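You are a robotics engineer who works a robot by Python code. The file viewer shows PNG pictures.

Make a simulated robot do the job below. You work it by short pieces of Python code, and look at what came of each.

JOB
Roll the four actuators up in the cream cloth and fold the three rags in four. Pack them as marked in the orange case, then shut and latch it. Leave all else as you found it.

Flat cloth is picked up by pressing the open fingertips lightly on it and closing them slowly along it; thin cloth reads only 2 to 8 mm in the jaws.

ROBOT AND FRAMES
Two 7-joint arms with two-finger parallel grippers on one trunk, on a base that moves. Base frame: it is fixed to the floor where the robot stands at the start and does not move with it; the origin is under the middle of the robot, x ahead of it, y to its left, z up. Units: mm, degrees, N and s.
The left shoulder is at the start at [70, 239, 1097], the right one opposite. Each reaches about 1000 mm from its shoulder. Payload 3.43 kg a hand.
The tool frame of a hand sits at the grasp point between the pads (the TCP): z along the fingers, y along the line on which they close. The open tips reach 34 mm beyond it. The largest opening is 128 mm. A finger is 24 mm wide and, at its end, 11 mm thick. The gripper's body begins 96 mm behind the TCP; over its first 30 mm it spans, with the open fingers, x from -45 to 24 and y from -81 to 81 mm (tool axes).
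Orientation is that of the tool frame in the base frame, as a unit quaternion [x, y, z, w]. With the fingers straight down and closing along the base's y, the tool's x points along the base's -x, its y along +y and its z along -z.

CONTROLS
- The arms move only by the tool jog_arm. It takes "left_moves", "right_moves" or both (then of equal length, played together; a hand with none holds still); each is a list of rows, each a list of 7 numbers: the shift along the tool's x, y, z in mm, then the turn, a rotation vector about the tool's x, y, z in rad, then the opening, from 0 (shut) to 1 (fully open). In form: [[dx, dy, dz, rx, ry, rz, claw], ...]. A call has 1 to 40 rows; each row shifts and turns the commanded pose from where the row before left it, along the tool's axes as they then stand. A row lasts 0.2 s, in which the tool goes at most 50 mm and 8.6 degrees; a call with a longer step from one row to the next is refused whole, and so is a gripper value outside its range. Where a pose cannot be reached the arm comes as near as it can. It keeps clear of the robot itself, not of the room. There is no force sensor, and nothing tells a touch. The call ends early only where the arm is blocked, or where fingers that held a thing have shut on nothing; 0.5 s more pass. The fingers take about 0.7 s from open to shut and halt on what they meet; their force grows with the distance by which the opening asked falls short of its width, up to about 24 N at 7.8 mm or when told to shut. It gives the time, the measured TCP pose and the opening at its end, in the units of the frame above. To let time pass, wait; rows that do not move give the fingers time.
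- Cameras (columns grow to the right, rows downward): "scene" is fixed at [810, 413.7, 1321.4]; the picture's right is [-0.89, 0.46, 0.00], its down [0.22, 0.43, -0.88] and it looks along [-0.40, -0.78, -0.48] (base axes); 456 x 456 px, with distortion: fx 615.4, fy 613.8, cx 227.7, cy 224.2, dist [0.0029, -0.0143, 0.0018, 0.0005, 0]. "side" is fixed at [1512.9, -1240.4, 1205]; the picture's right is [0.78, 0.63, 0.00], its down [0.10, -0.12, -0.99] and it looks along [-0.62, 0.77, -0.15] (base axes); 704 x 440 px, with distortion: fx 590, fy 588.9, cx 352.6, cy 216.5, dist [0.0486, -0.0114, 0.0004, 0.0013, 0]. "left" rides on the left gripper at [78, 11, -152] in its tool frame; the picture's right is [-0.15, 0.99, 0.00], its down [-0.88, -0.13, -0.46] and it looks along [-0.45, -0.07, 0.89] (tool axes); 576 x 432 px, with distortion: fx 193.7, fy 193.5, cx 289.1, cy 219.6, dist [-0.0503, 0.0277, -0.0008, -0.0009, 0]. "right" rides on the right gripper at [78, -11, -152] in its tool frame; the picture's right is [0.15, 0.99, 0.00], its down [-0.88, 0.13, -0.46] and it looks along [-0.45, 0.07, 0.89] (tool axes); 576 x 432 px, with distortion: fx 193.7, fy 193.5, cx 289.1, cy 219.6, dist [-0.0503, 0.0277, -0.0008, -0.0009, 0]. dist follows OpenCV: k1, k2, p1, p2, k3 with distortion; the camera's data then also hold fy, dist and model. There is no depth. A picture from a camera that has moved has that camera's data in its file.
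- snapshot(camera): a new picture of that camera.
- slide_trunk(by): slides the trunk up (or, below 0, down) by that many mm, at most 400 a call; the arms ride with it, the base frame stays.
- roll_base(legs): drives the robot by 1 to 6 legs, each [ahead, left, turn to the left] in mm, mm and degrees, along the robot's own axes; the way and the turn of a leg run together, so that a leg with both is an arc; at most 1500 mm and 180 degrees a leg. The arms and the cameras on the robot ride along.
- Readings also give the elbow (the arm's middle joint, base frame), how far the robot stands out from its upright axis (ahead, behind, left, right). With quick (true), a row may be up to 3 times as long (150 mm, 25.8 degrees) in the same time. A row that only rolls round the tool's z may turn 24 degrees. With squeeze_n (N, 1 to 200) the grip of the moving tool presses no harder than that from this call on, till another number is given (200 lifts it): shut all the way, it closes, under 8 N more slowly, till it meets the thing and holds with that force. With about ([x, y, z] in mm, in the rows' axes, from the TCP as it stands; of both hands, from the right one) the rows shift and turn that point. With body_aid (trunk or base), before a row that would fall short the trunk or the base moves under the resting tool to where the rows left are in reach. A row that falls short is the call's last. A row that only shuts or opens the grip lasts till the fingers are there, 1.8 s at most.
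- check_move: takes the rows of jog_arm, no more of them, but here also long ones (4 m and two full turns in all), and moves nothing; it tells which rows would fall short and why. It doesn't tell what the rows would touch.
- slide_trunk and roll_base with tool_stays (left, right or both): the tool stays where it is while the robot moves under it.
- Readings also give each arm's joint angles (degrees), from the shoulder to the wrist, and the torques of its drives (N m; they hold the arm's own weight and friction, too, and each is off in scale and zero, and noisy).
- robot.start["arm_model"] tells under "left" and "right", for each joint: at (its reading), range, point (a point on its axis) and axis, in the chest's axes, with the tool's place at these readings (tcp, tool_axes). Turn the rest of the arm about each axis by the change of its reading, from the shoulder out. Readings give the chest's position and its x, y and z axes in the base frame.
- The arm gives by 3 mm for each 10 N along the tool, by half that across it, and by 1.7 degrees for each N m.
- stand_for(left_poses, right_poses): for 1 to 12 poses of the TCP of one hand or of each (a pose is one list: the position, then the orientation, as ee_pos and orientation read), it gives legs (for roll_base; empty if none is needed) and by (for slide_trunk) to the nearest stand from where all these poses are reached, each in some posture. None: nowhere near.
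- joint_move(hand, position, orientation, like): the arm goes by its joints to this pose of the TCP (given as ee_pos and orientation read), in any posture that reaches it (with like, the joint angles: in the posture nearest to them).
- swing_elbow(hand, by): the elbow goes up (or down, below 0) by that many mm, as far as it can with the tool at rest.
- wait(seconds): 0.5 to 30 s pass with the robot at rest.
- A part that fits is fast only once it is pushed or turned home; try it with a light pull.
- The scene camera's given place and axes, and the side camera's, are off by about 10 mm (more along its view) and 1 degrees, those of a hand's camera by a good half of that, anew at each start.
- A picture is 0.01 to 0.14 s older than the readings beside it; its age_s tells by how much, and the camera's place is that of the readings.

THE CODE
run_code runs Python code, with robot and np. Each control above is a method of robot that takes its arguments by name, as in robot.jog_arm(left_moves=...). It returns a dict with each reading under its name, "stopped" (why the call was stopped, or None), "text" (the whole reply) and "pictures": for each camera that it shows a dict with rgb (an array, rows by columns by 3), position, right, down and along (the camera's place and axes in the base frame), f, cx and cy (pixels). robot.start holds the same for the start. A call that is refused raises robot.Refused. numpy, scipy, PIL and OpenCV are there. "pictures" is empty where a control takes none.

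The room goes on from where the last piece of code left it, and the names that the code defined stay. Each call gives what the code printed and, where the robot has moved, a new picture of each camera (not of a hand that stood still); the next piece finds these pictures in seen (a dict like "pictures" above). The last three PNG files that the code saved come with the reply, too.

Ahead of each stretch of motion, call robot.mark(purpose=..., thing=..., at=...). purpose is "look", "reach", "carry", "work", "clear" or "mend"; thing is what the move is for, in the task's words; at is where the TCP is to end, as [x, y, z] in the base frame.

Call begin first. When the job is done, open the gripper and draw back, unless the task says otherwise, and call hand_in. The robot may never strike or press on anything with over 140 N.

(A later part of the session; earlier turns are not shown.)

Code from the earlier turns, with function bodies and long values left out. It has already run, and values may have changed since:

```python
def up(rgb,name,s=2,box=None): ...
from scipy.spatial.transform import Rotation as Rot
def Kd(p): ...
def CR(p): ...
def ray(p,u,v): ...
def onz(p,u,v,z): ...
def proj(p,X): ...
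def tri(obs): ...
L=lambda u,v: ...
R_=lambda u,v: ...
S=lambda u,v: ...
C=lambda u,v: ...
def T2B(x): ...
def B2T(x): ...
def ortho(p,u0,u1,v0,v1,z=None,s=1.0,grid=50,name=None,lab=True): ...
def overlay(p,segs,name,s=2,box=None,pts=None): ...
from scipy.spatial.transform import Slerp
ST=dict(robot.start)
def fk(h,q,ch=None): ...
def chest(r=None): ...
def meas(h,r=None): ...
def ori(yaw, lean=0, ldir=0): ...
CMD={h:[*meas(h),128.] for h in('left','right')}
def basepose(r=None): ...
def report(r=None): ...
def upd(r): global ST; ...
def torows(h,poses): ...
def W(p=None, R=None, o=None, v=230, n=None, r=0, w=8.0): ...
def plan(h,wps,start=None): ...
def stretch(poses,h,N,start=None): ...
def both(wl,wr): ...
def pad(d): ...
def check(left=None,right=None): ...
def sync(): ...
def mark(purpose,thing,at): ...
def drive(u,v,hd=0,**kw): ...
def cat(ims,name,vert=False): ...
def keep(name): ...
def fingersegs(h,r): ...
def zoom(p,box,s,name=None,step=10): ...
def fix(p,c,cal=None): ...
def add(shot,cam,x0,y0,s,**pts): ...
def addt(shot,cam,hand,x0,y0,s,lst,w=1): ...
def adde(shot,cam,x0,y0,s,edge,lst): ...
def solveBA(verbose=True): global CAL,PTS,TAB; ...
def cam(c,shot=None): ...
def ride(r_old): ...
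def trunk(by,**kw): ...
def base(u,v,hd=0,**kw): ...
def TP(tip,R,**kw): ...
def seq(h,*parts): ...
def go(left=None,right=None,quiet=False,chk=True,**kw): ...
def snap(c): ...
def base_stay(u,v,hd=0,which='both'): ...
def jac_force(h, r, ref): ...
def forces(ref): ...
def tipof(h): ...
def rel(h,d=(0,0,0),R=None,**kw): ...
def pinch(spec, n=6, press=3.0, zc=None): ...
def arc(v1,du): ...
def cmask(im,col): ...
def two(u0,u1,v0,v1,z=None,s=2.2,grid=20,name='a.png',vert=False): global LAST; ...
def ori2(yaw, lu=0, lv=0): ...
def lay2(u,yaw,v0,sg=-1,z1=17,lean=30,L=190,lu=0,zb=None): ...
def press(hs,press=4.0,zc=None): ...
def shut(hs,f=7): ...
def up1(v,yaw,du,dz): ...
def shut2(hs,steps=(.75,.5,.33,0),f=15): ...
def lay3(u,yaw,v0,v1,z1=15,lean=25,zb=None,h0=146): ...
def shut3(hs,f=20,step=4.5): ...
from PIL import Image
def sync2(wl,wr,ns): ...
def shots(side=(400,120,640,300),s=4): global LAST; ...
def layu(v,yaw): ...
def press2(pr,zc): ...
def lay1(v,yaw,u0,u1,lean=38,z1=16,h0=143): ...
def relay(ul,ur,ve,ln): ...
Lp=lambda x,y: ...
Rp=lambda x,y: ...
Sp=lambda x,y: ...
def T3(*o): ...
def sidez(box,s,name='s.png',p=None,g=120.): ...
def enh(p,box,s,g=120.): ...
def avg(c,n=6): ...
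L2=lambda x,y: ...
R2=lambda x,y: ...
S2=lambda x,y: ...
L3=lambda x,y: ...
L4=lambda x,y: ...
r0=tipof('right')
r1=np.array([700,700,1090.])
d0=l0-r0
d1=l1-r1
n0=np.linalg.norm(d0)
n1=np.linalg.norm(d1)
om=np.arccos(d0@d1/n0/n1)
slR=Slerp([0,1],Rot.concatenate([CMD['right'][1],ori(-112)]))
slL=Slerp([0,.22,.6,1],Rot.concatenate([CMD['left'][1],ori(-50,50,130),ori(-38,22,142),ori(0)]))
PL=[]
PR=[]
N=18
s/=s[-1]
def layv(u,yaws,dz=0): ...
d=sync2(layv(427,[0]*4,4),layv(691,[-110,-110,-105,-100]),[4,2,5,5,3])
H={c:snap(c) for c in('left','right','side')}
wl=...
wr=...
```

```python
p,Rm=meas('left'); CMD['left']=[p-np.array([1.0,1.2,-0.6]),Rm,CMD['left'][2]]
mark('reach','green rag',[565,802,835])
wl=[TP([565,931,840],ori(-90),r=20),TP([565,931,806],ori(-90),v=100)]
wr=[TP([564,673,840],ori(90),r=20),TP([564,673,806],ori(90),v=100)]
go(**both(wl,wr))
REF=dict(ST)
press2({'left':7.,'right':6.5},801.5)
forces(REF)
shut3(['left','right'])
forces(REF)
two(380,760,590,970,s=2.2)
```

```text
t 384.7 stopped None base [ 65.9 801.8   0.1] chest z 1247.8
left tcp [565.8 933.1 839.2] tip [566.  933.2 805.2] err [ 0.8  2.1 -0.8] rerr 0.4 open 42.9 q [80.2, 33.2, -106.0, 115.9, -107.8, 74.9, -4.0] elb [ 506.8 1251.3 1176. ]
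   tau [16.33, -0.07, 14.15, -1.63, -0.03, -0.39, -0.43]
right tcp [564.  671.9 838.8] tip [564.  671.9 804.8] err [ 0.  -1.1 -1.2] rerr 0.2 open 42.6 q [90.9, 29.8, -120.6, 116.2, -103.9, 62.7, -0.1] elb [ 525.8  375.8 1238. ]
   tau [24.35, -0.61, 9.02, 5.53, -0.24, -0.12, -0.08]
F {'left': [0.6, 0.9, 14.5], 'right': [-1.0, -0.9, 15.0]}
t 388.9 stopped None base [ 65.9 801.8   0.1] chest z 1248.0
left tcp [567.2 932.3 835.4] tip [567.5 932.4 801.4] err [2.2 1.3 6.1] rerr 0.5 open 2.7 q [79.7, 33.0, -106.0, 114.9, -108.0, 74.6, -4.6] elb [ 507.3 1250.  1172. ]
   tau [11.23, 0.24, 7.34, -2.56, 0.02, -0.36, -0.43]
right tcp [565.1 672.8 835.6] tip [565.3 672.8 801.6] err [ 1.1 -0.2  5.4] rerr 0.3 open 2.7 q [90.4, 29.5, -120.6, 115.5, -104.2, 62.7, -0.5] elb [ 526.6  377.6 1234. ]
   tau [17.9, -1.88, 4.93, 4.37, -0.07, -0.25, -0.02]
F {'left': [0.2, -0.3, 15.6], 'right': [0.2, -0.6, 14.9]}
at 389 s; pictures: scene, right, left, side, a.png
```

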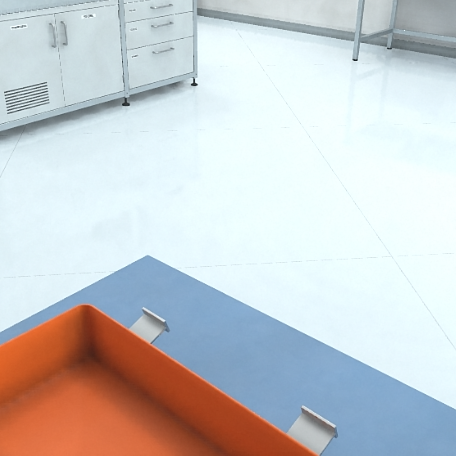

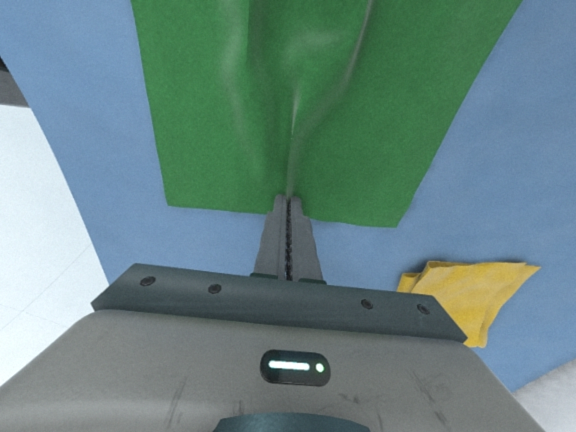

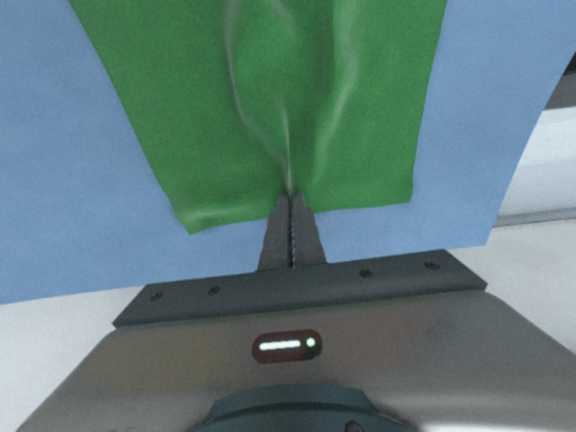

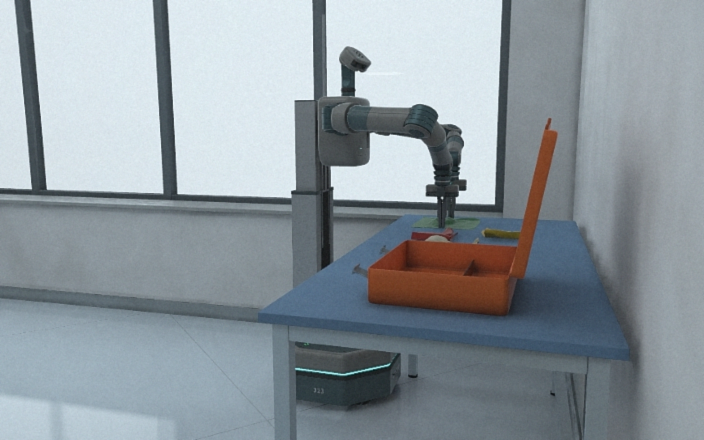

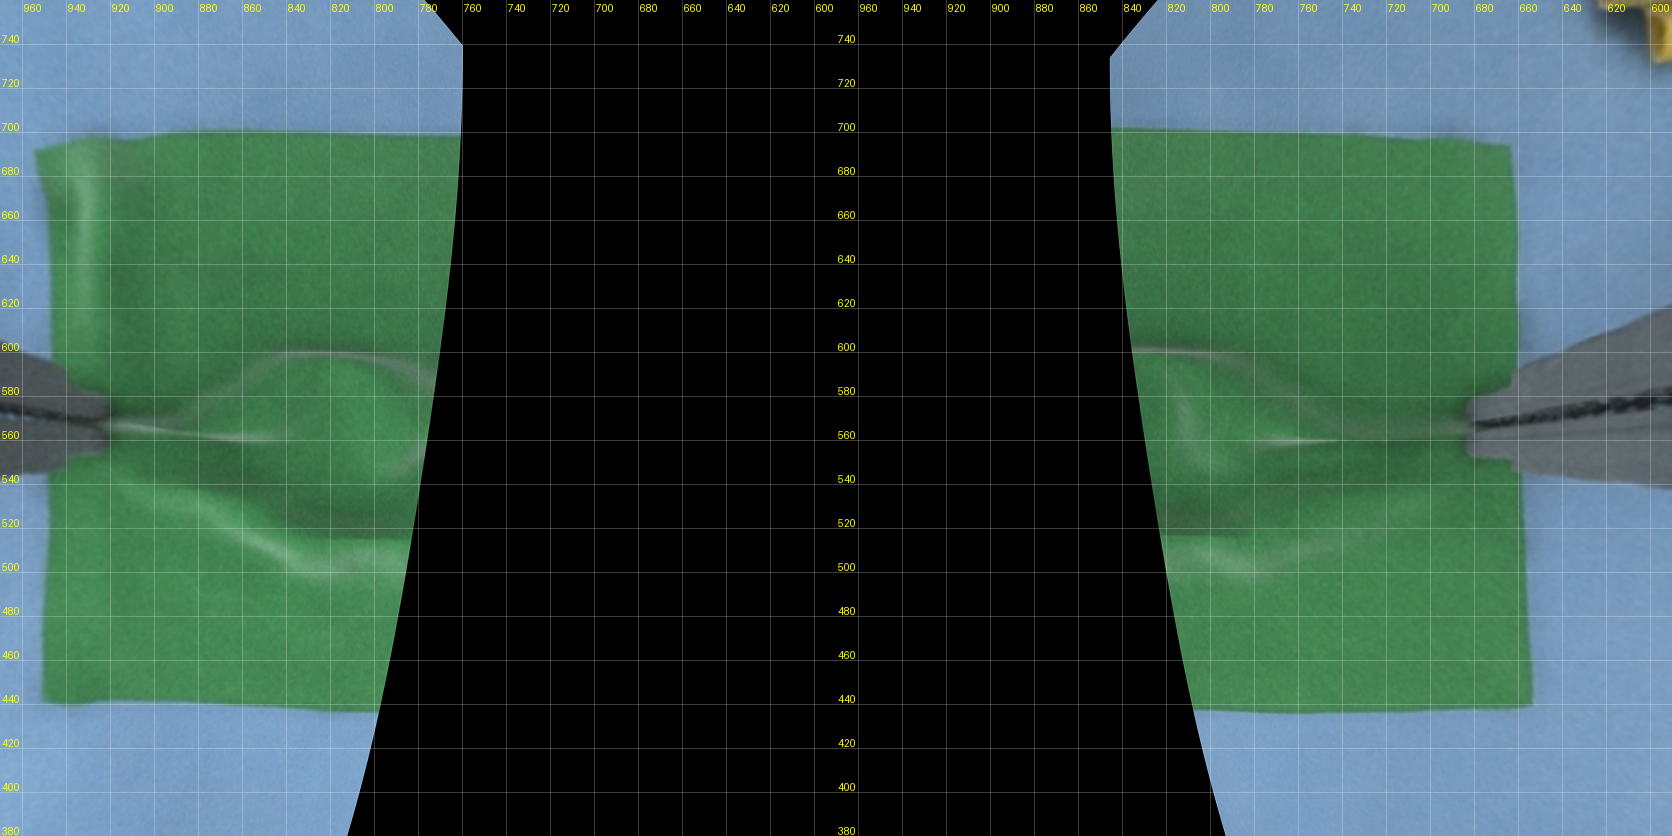

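```python
def fold1(v0,v,yaw):
    return [[TP([555,(v0+v)/2,850],ori(yaw),r=25,n=4),TP([492,v,958],ori(yaw),n=6)],lay1(v,yaw,492,665,lean=36,h0=138)]
a=fold1(931,934,-90); b=fold1(673,671,90)
PL=seq('left',*a); PR=seq('right',*b)
n=10; PL=PL[:n]+[PL[n-1]]*1+PL[n:]; PR=PR[:n]+[PR[n-1]]*1+PR[n:]
mark('work','green rag',[685,802,843])
go(left=PL,right=PR)
two(480,720,630,970,s=2.4)
```

```text
t 393.9 stopped None base [ 65.9 801.8   0.1] chest z 1248.5
left tcp [686.1 935.7 843.3] tip [666.1 936.  815.7] err [ 1.1  1.7 -0.2] rerr 0.5 open 2.7 q [76.7, 13.1, -100.2, 50.7, -70.5, 100.2, -53.0] elb [ 550.3 1108.7 1146. ]
   tau [21.41, -1.88, 11.42, -3.32, 0.3, 0.09, -0.43]
right tcp [684.7 669.6 842.7] tip [664.9 669.7 815.1] err [-0.3 -1.4 -0.8] rerr 0.4 open 2.7 q [81.0, 12.9, -111.6, 52.0, -60.5, 94.5, -54.4] elb [ 557.2  498.1 1171. ]
   tau [32.28, -0.64, 7.46, 2.97, 0.15, 0.47, -0.02]
at 394 s; pictures: scene, right, left, side, a.png
```

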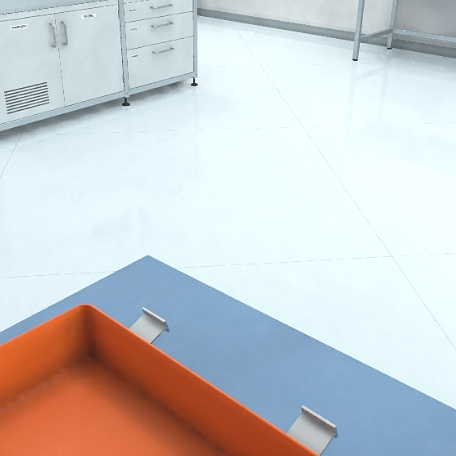

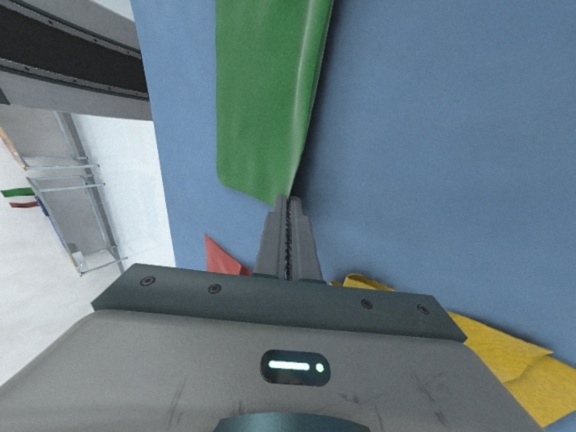

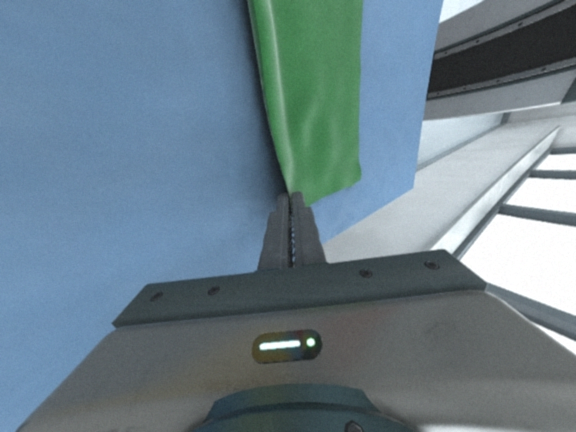

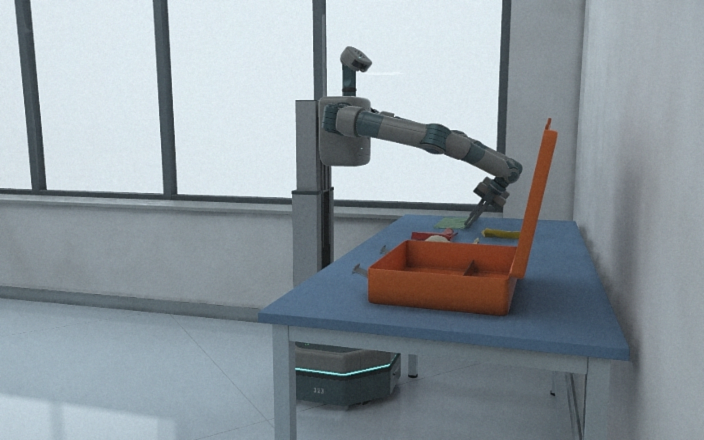

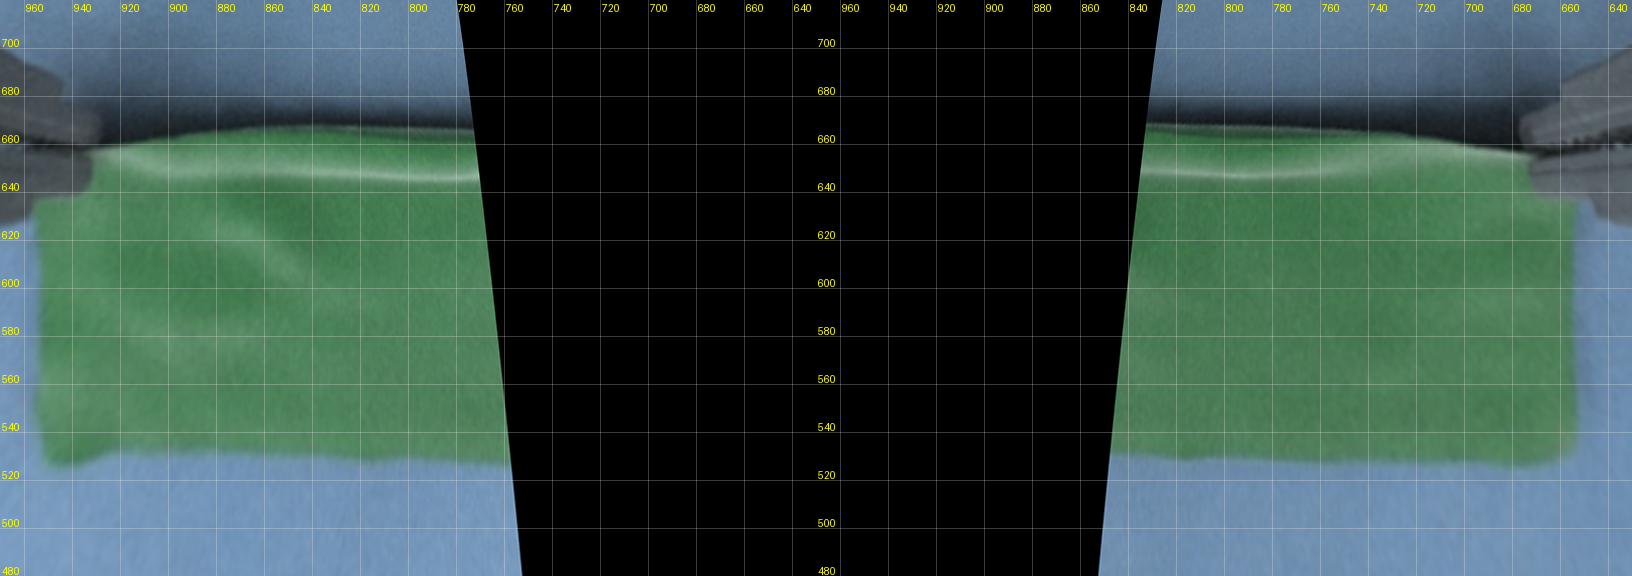

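```python
mark('clear','green rag',[690,802,900])
go(left=[(CMD['left'][0],CMD['left'][1],20.)],right=[(CMD['right'][0],CMD['right'][1],20.)],squeeze_n=200,chk=False,quiet=True)
mark('reach','green rag',[605,803,915])
wl=[TP([686,940,852],ori2(-90,32,0),r=20,o=20),TP([570,920,900],ori2(-160,8,0),r=40,o=38),TP([538,803,880],ori(180),o=45)]
wr=[TP([686,665,852],ori2(90,32,0),r=20,o=20),TP([680,685,900],ori2(20,8,0),r=40,o=38),TP([666,803,880],ori(0),o=45)]
go(**sync2(wl,wr,[3,10,5]))
two(480,720,630,970,s=2.4)
```

```text
t 399.3 stopped None base [ 65.9 801.8   0.1] chest z 1247.9
left tcp [538.2 805.4 913.4] tip [538.1 805.6 879.4] err [ 0.2  2.4 -0.6] rerr 0.4 open 45.6 q [84.3, 17.0, -99.3, 115.3, -99.8, 82.8, -81.1] elb [ 555.  1138.1 1201. ]
   tau [17.8, -0.84, 15.38, -2.32, -0.03, -0.4, -0.41]
right tcp [666.5 802.2 912.3] tip [666.4 802.1 878.3] err [ 0.5 -0.8 -1.7] rerr 0.2 open 45.6 q [103.9, 7.5, -126.3, 92.1, -75.1, 56.1, 75.7] elb [ 559.6  535.  1332. ]
   tau [28.83, 0.5, 8.98, 1.99, -0.17, -0.01, -0.09]
at 399 s; pictures: scene, right, left, side, a.png
```

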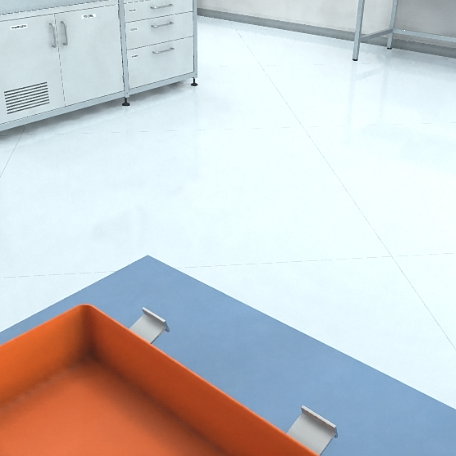

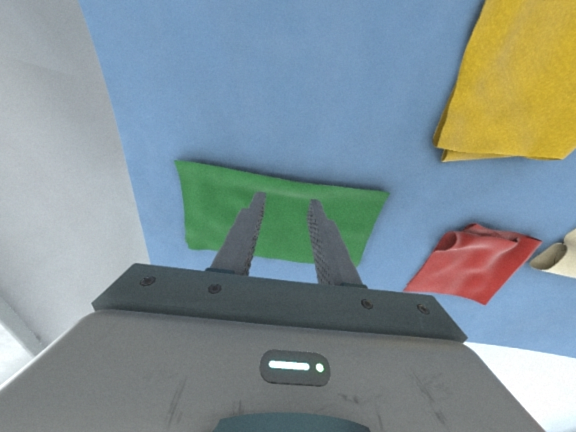

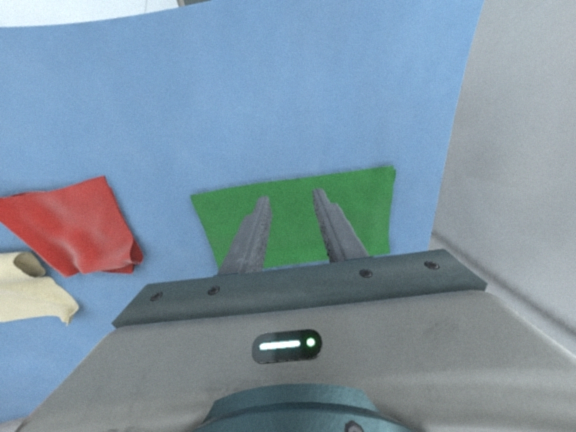

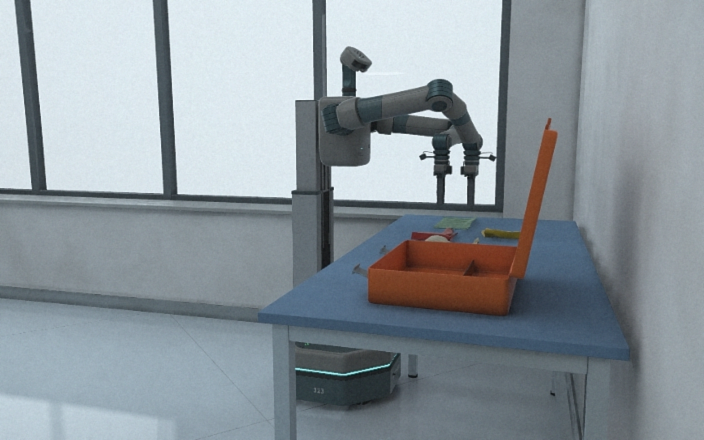

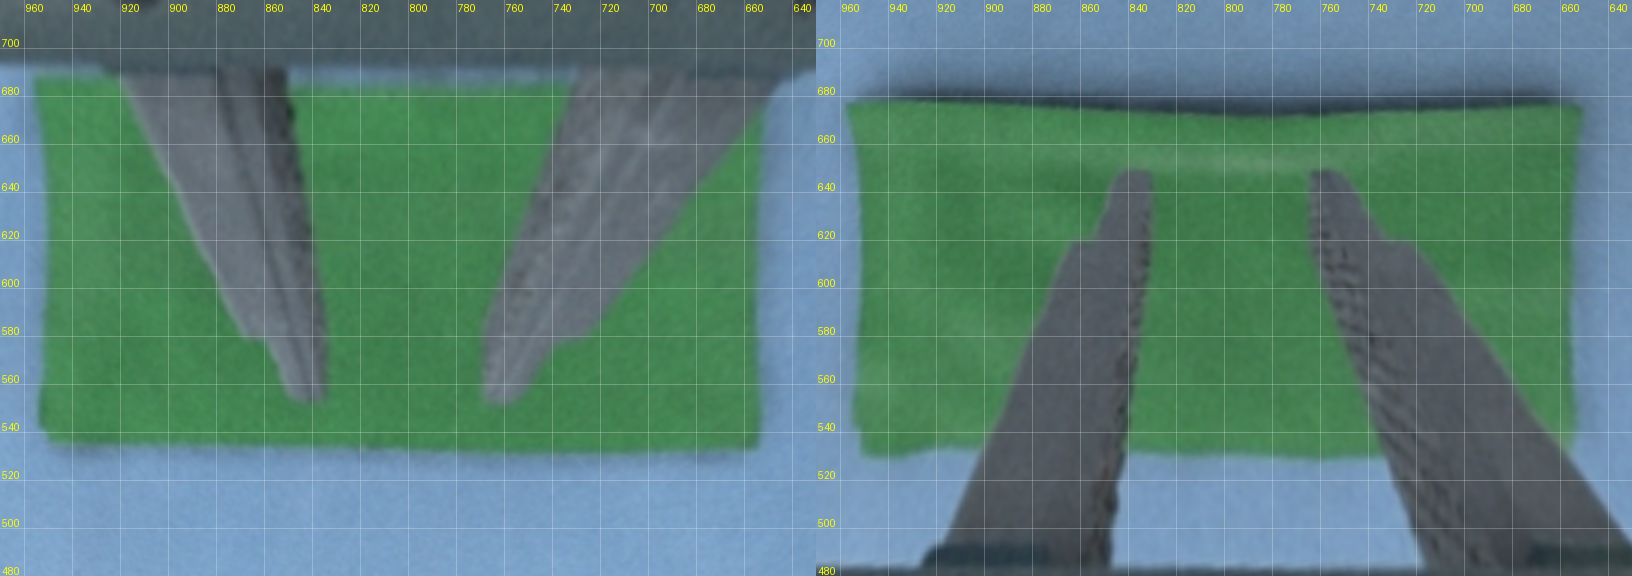

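```python
p=avg('left',8)
im=np.asarray(ortho(p,515,575,640,970,z=801,s=5,grid=0)).astype(float)[...,1]
im=np.clip((im-100)*6,0,255).astype(np.uint8)
p2=avg('right',8)
im2=np.asarray(ortho(p2,515,575,640,970,z=801,s=5,grid=0)).astype(float)[...,1]
im2=np.clip((im2-100)*5,0,255).astype(np.uint8)
Image.fromarray(np.vstack([im,im2])).save('a.png')
```

```text
at 399 s; pictures: a.png
```

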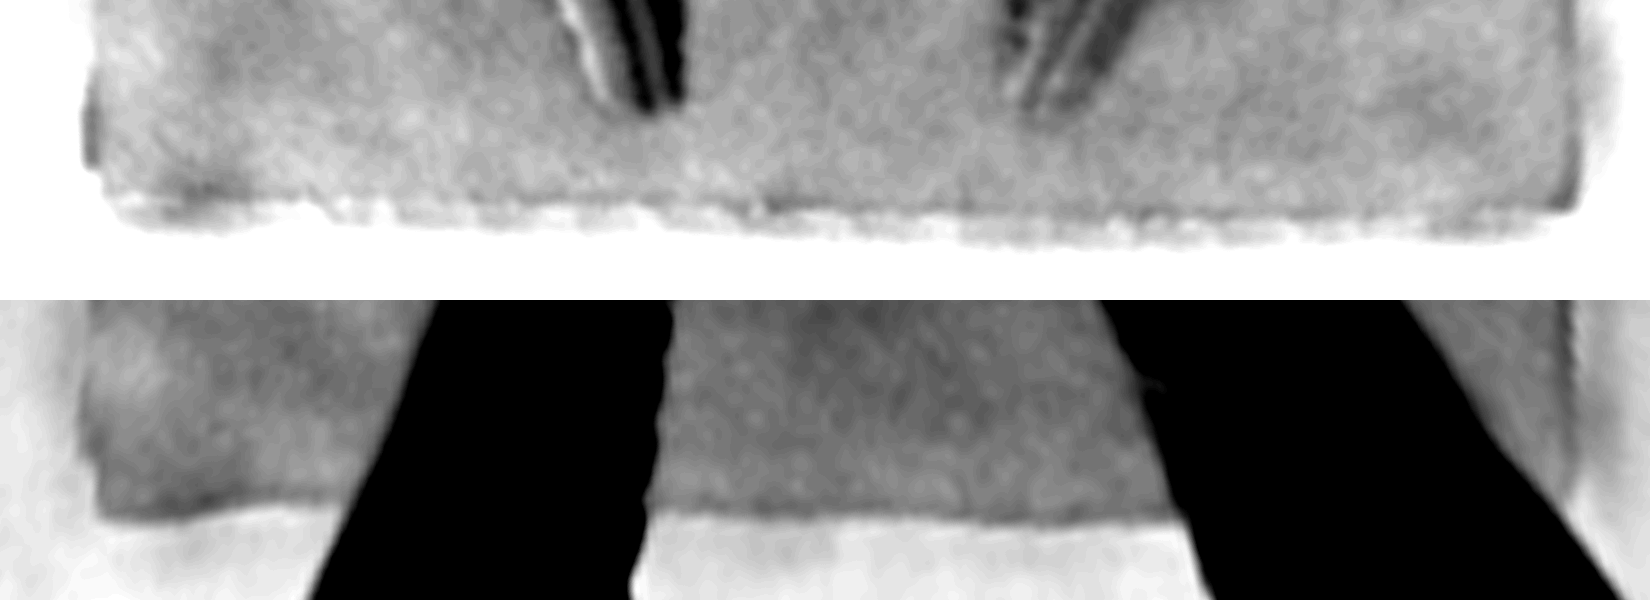

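```python
mark('reach','green rag',[610,808,836])
wl=[TP([558,806,835],ori(180),r=15),TP([558,806,807],ori(180),v=100)]
wr=[TP([661,809,835],ori2(0,6,0),r=15),TP([661,809,809],ori2(0,6,0),v=100)]
go(**both(wl,wr))
REF=dict(ST)
press2({'left':7.,'right':7.},{'left':802.3,'right':803.3})
forces(REF)
shut3(['left','right'])
forces(REF)
two(480,720,630,970,s=2.4)
```

```text
t 400.5 stopped None base [ 65.9 801.8   0.1] chest z 1246.4
left tcp [558.6 808.4 840.6] tip [558.5 808.6 806.6] err [ 0.6  2.4 -0.4] rerr 0.4 open 45.6 q [78.6, 16.8, -103.0, 108.4, -106.0, 78.6, -85.9] elb [ 547.9 1136.7 1156. ]
   tau [18.11, -1.59, 15.04, -1.42, 0.03, -0.26, -0.37]
right tcp [664.8 807.5 841.4] tip [661.2 807.4 807.6] err [ 0.2 -1.5 -1.4] rerr 0.2 open 45.6 q [95.6, 4.9, -127.4, 82.6, -71.1, 56.7, 68.2] elb [ 568.2  553.1 1269. ]
   tau [29.85, -1.0, 8.46, 2.3, -0.02, -0.07, -0.09]
F {'left': [0.7, 1.7, 17.6], 'right': [-0.4, -2.4, 16.2]}
t 404.0 stopped None base [ 65.8 801.9   0.1] chest z 1246.6
left tcp [558.1 808.6 836.7] tip [558.2 808.7 802.7] err [0.1 2.6 7. ] rerr 0.5 open 11.0 q [78.1, 16.7, -103.3, 107.9, -106.6, 78.2, -86.4] elb [ 547.5 1135.8 1153. ]
   tau [13.18, -2.5, 8.36, -3.29, -0.14, -0.89, -0.41]
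right tcp [665.5 808.1 836.8] tip [662. 808. 803.] err [ 0.9 -0.9  5.3] rerr 0.3 open 4.2 q [94.9, 4.7, -127.4, 81.7, -71.5, 56.4, 67.8] elb [ 569.   554.8 1263. ]
   tau [20.66, -0.91, 5.08, 2.57, -0.38, -0.35, -0.07]
F {'left': [-0.9, 2.2, 17.6], 'right': [-0.5, -0.4, 16.0]}
at 404 s; pictures: scene, right, left, side, a.png
```

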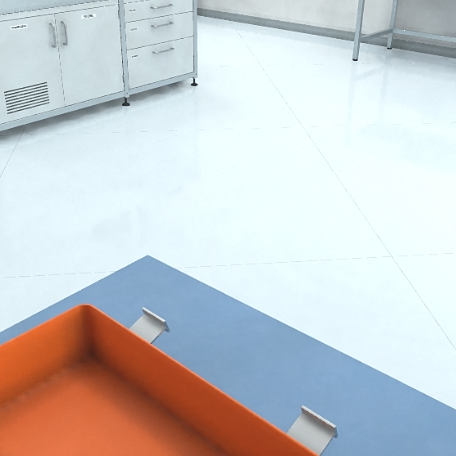

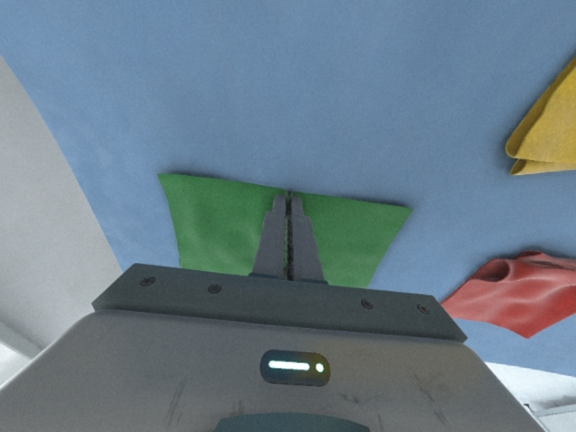

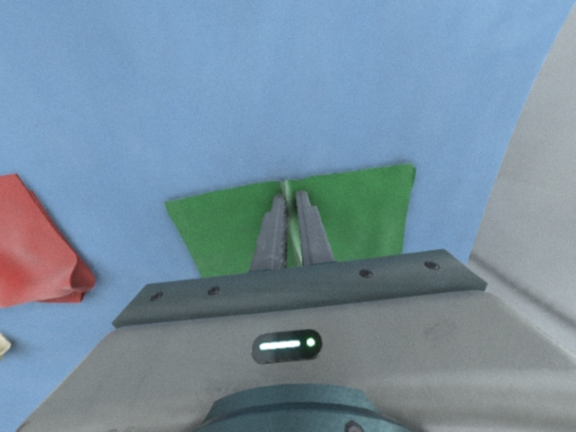

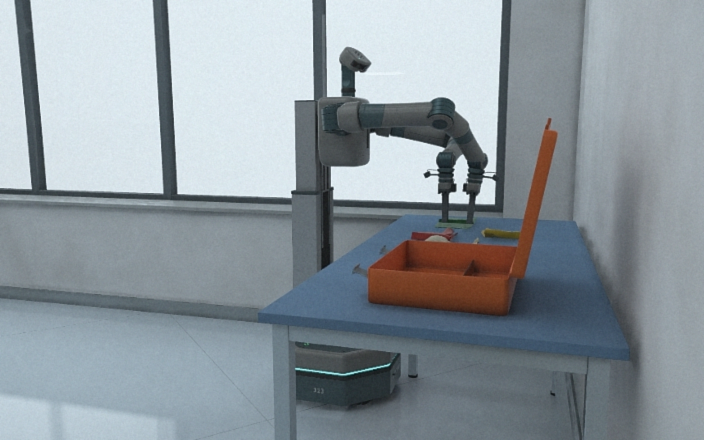

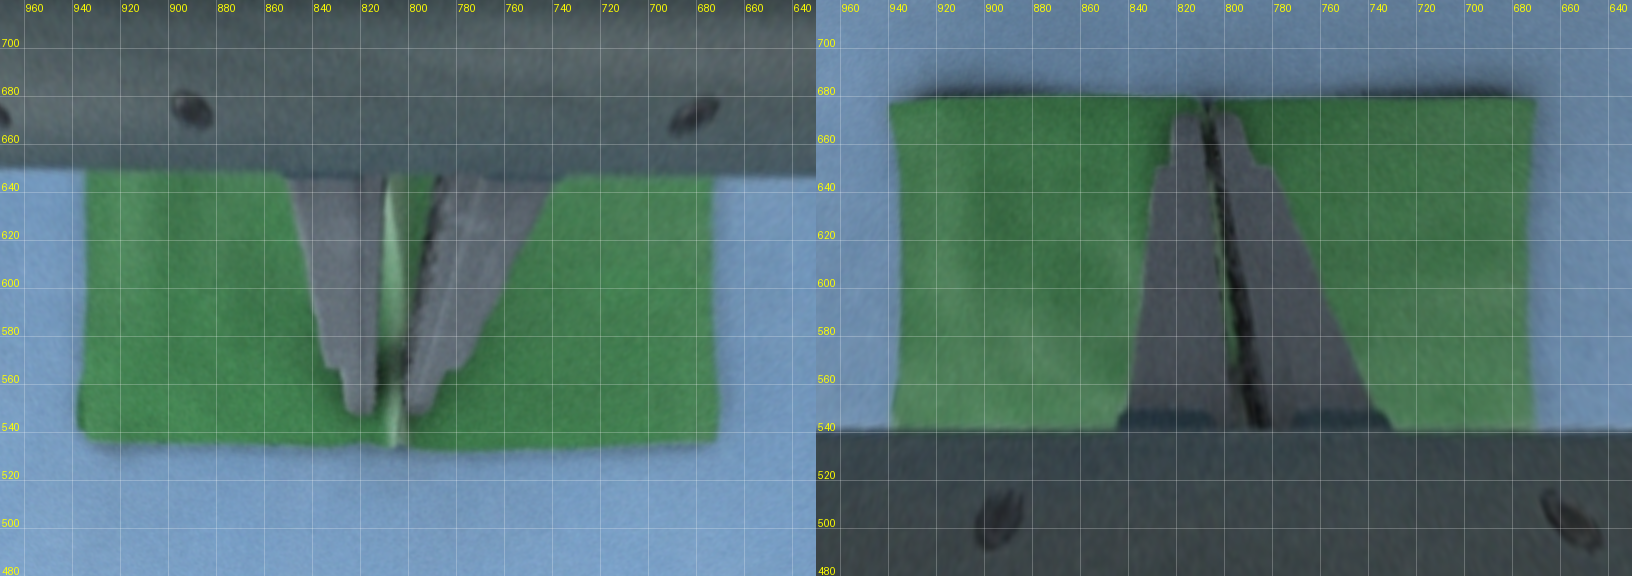

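```python
c=CMD['left']; c2=CMD['right']
go(left=[(c[0]+[0,0,z],c[1],0.) for z in(1.5,3,3.2,3.4)],right=[(c2[0]+[0,0,z],c2[1],0.) for z in(1,2,2.2,2.4)],squeeze_n=200,chk=False); forces(REF)
two(480,720,630,970,s=2.4)
```

```text
t 405.5 stopped None base [ 65.9 801.8   0.1] chest z 1246.6
left tcp [557.7 808.8 837.8] tip [557.9 808.9 803.8] err [-0.3  2.8  4.7] rerr 0.5 open 8.4 q [78.2, 16.8, -103.2, 108.3, -106.7, 78.4, -85.8] elb [ 547.  1137.1 1154. ]
   tau [14.33, -2.53, 8.73, -2.73, -0.02, -0.59, -0.56]
right tcp [665.4 807.7 836.9] tip [661.9 807.6 803.1] err [ 0.8 -1.3  3. ] rerr 0.2 open 3.8 q [94.9, 4.9, -127.4, 81.9, -71.5, 56.5, 67.8] elb [ 568.6  554.  1264. ]
   tau [24.15, -1.05, 6.43, 2.51, -0.16, -0.05, -0.08]
F {'left': [-0.4, 1.1, 14.6], 'right': [0.2, 0.2, 9.2]}
at 406 s; pictures: scene, side, a.png
```

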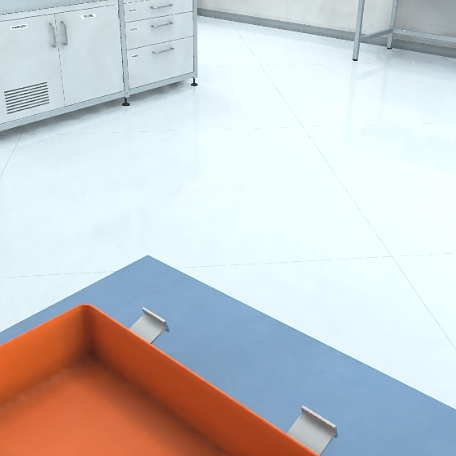

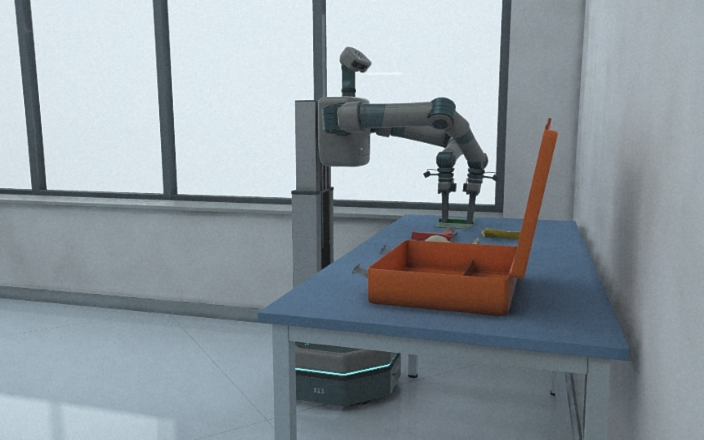

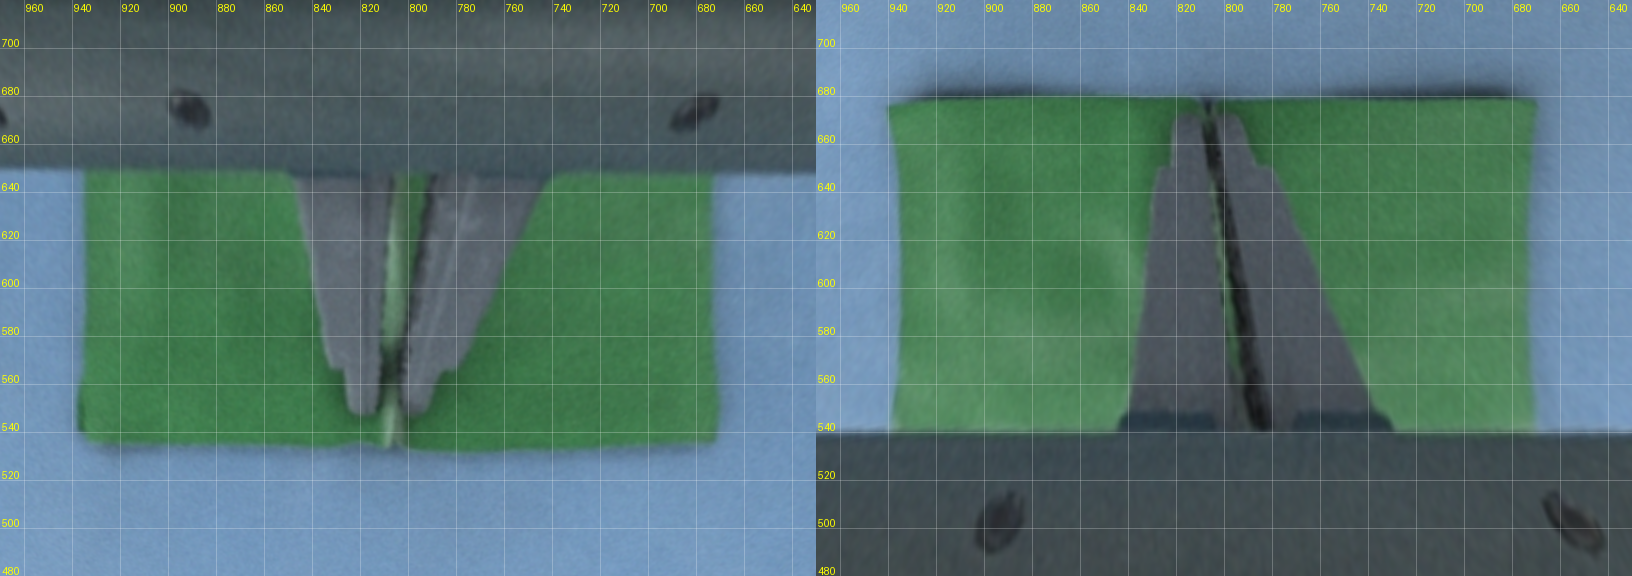

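```python
c=CMD['left']; c2=CMD['right']
zs=[1.5,3,4.5,6,7.5,9,14,24,36,44]
go(left=[(c[0]+[0,0,z],c[1],0.) for z in zs],right=[(c2[0]+[0,0,z],c2[1],0.) for z in zs]); forces(REF)
H={c:snap(c) for c in('left','right','side')}
cat([enh(H['left'],(150,120,450,300),4,170)],'a.png')
enh(H['side'],(420,195,500,245),12,120).save('s.png')
```

```text
t 408.1 stopped None base [ 65.9 801.8   0.1] chest z 1246.5
left tcp [558.1 808.4 876.7] tip [558.2 808.4 842.7] err [ 0.1  2.4 -0.4] rerr 0.4 open 4.2 q [81.4, 17.3, -100.9, 110.9, -103.1, 80.6, -85.0] elb [ 551.7 1140.6 1178. ]
   tau [18.04, -2.5, 15.09, -2.57, 0.08, -0.28, -0.4]
right tcp [664.7 807.4 877.1] tip [661.1 807.3 843.3] err [ 0.2 -1.6 -0.8] rerr 0.3 open 3.8 q [98.6, 6.1, -125.6, 84.8, -69.7, 59.0, 68.4] elb [ 566.   545.4 1293. ]
   tau [30.13, 0.0, 9.21, 2.05, -0.04, 0.09, -0.11]
F {'left': [-0.3, 0.2, 0.8], 'right': [-0.1, 0.6, -1.6]}
at 408 s; pictures: scene, right, left, side, a.png, s.png
```

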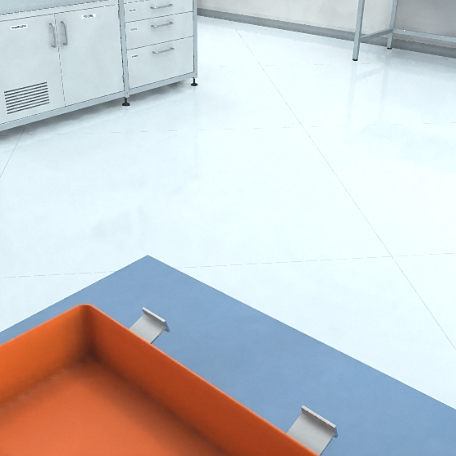

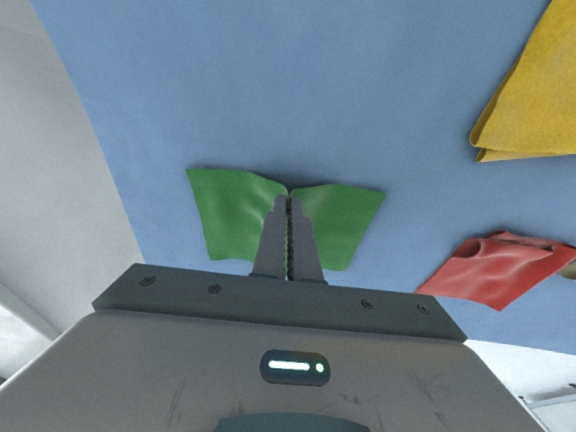

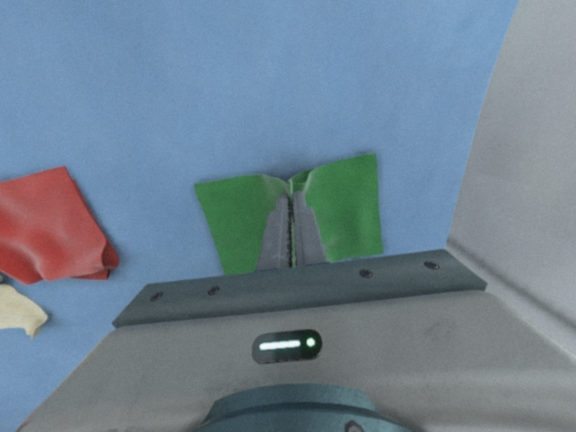

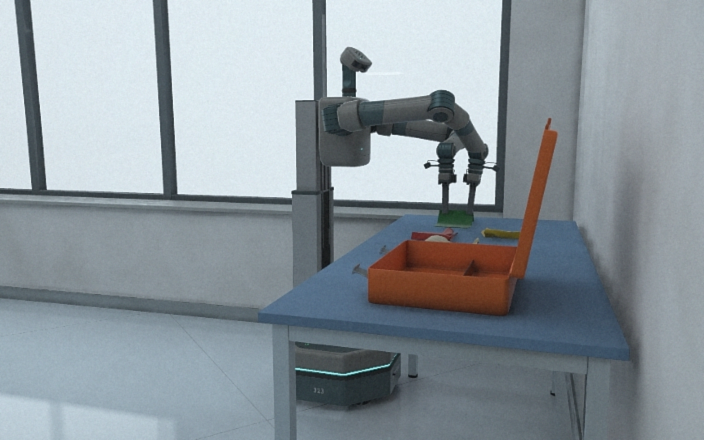

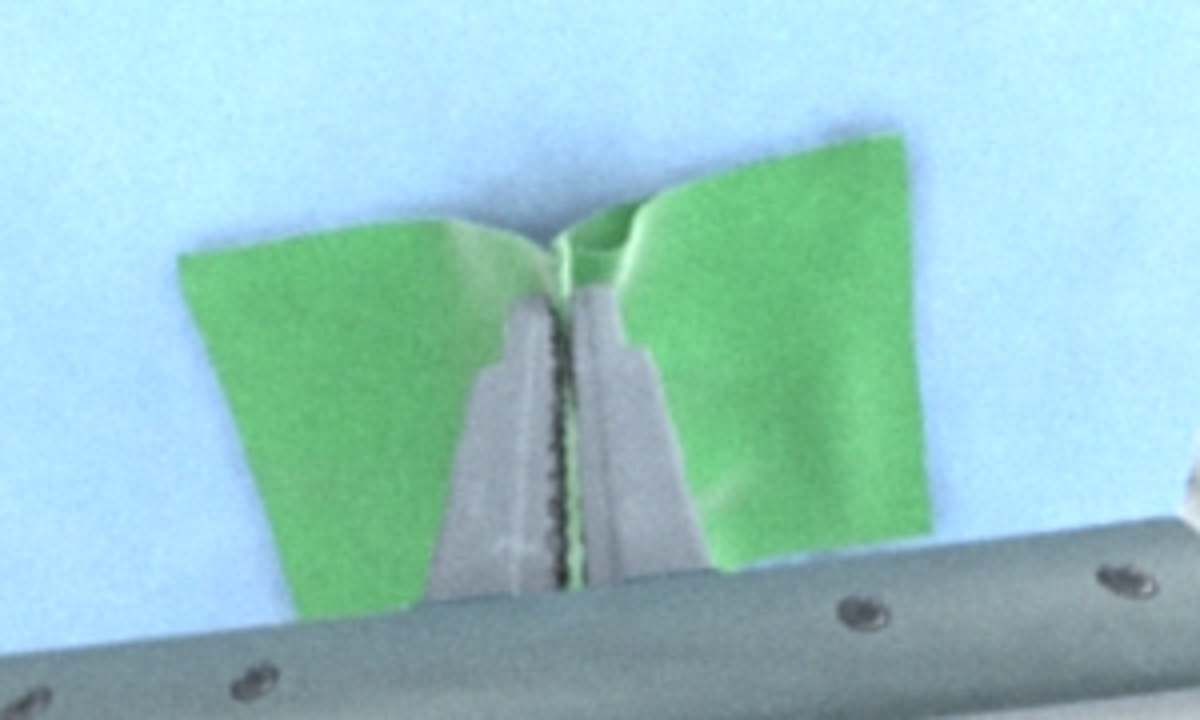

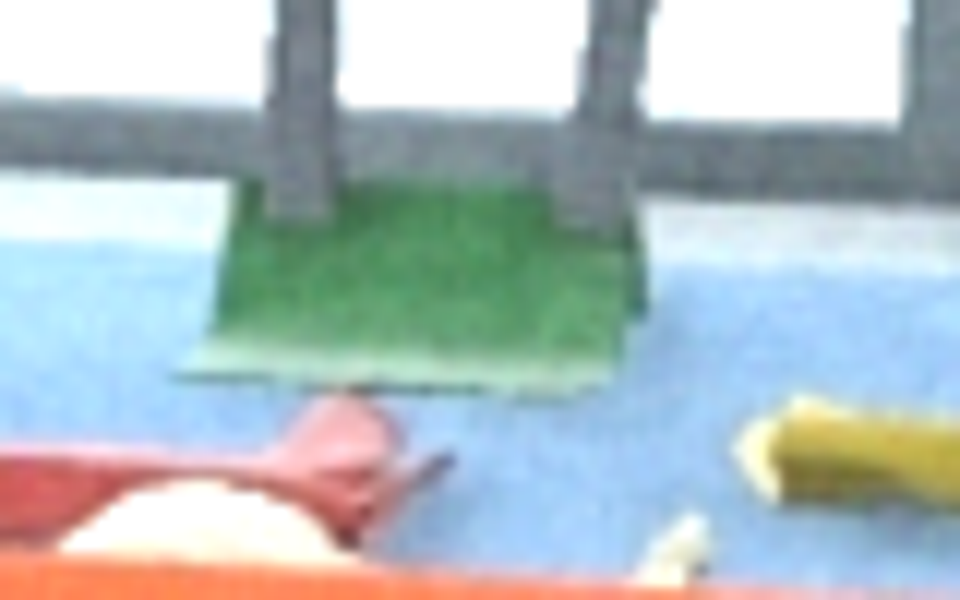

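```python
mark('work','green rag',[610,808,1100])
wl=[TP([558,806,1065],ori2(180,-2,0),v=170)]
wr=[TP([661,809,1066],ori2(0,4,0),v=170)]
go(**both(wl,wr))
H={c:snap(c) for c in('left','right','side')}
cat([enh(H['left'],(220,110,360,260),5,170),enh(H['right'],(220,110,360,260),5,170)],'a.png')
enh(H['side'],(420,145,500,215),12,130).save('s.png')
```

```text
t 410.3 stopped None base [ 65.8 801.9   0.1] chest z 1248.2
left tcp [ 556.6  807.9 1099.1] tip [ 557.8  808.1 1065.1] err [-0.2  1.9  0.1] rerr 0.5 open 4.2 q [99.8, 17.9, -86.9, 114.4, -81.3, 92.3, -83.8] elb [ 549.7 1143.6 1322. ]
   tau [17.21, -1.52, 14.65, -4.49, 0.22, -0.37, -0.43]
right tcp [ 663.7  808.6 1099. ] tip [ 661.2  808.4 1065.1] err [ 0.3 -0.4 -0.9] rerr 0.5 open 3.8 q [116.6, 10.0, -115.8, 88.7, -58.2, 73.9, 67.0] elb [ 528.  519. 1427.]
   tau [27.75, 0.44, 9.06, -0.48, -0.35, -0.1, -0.05]
at 411 s; pictures: scene, right, left, side, a.png, s.png
```

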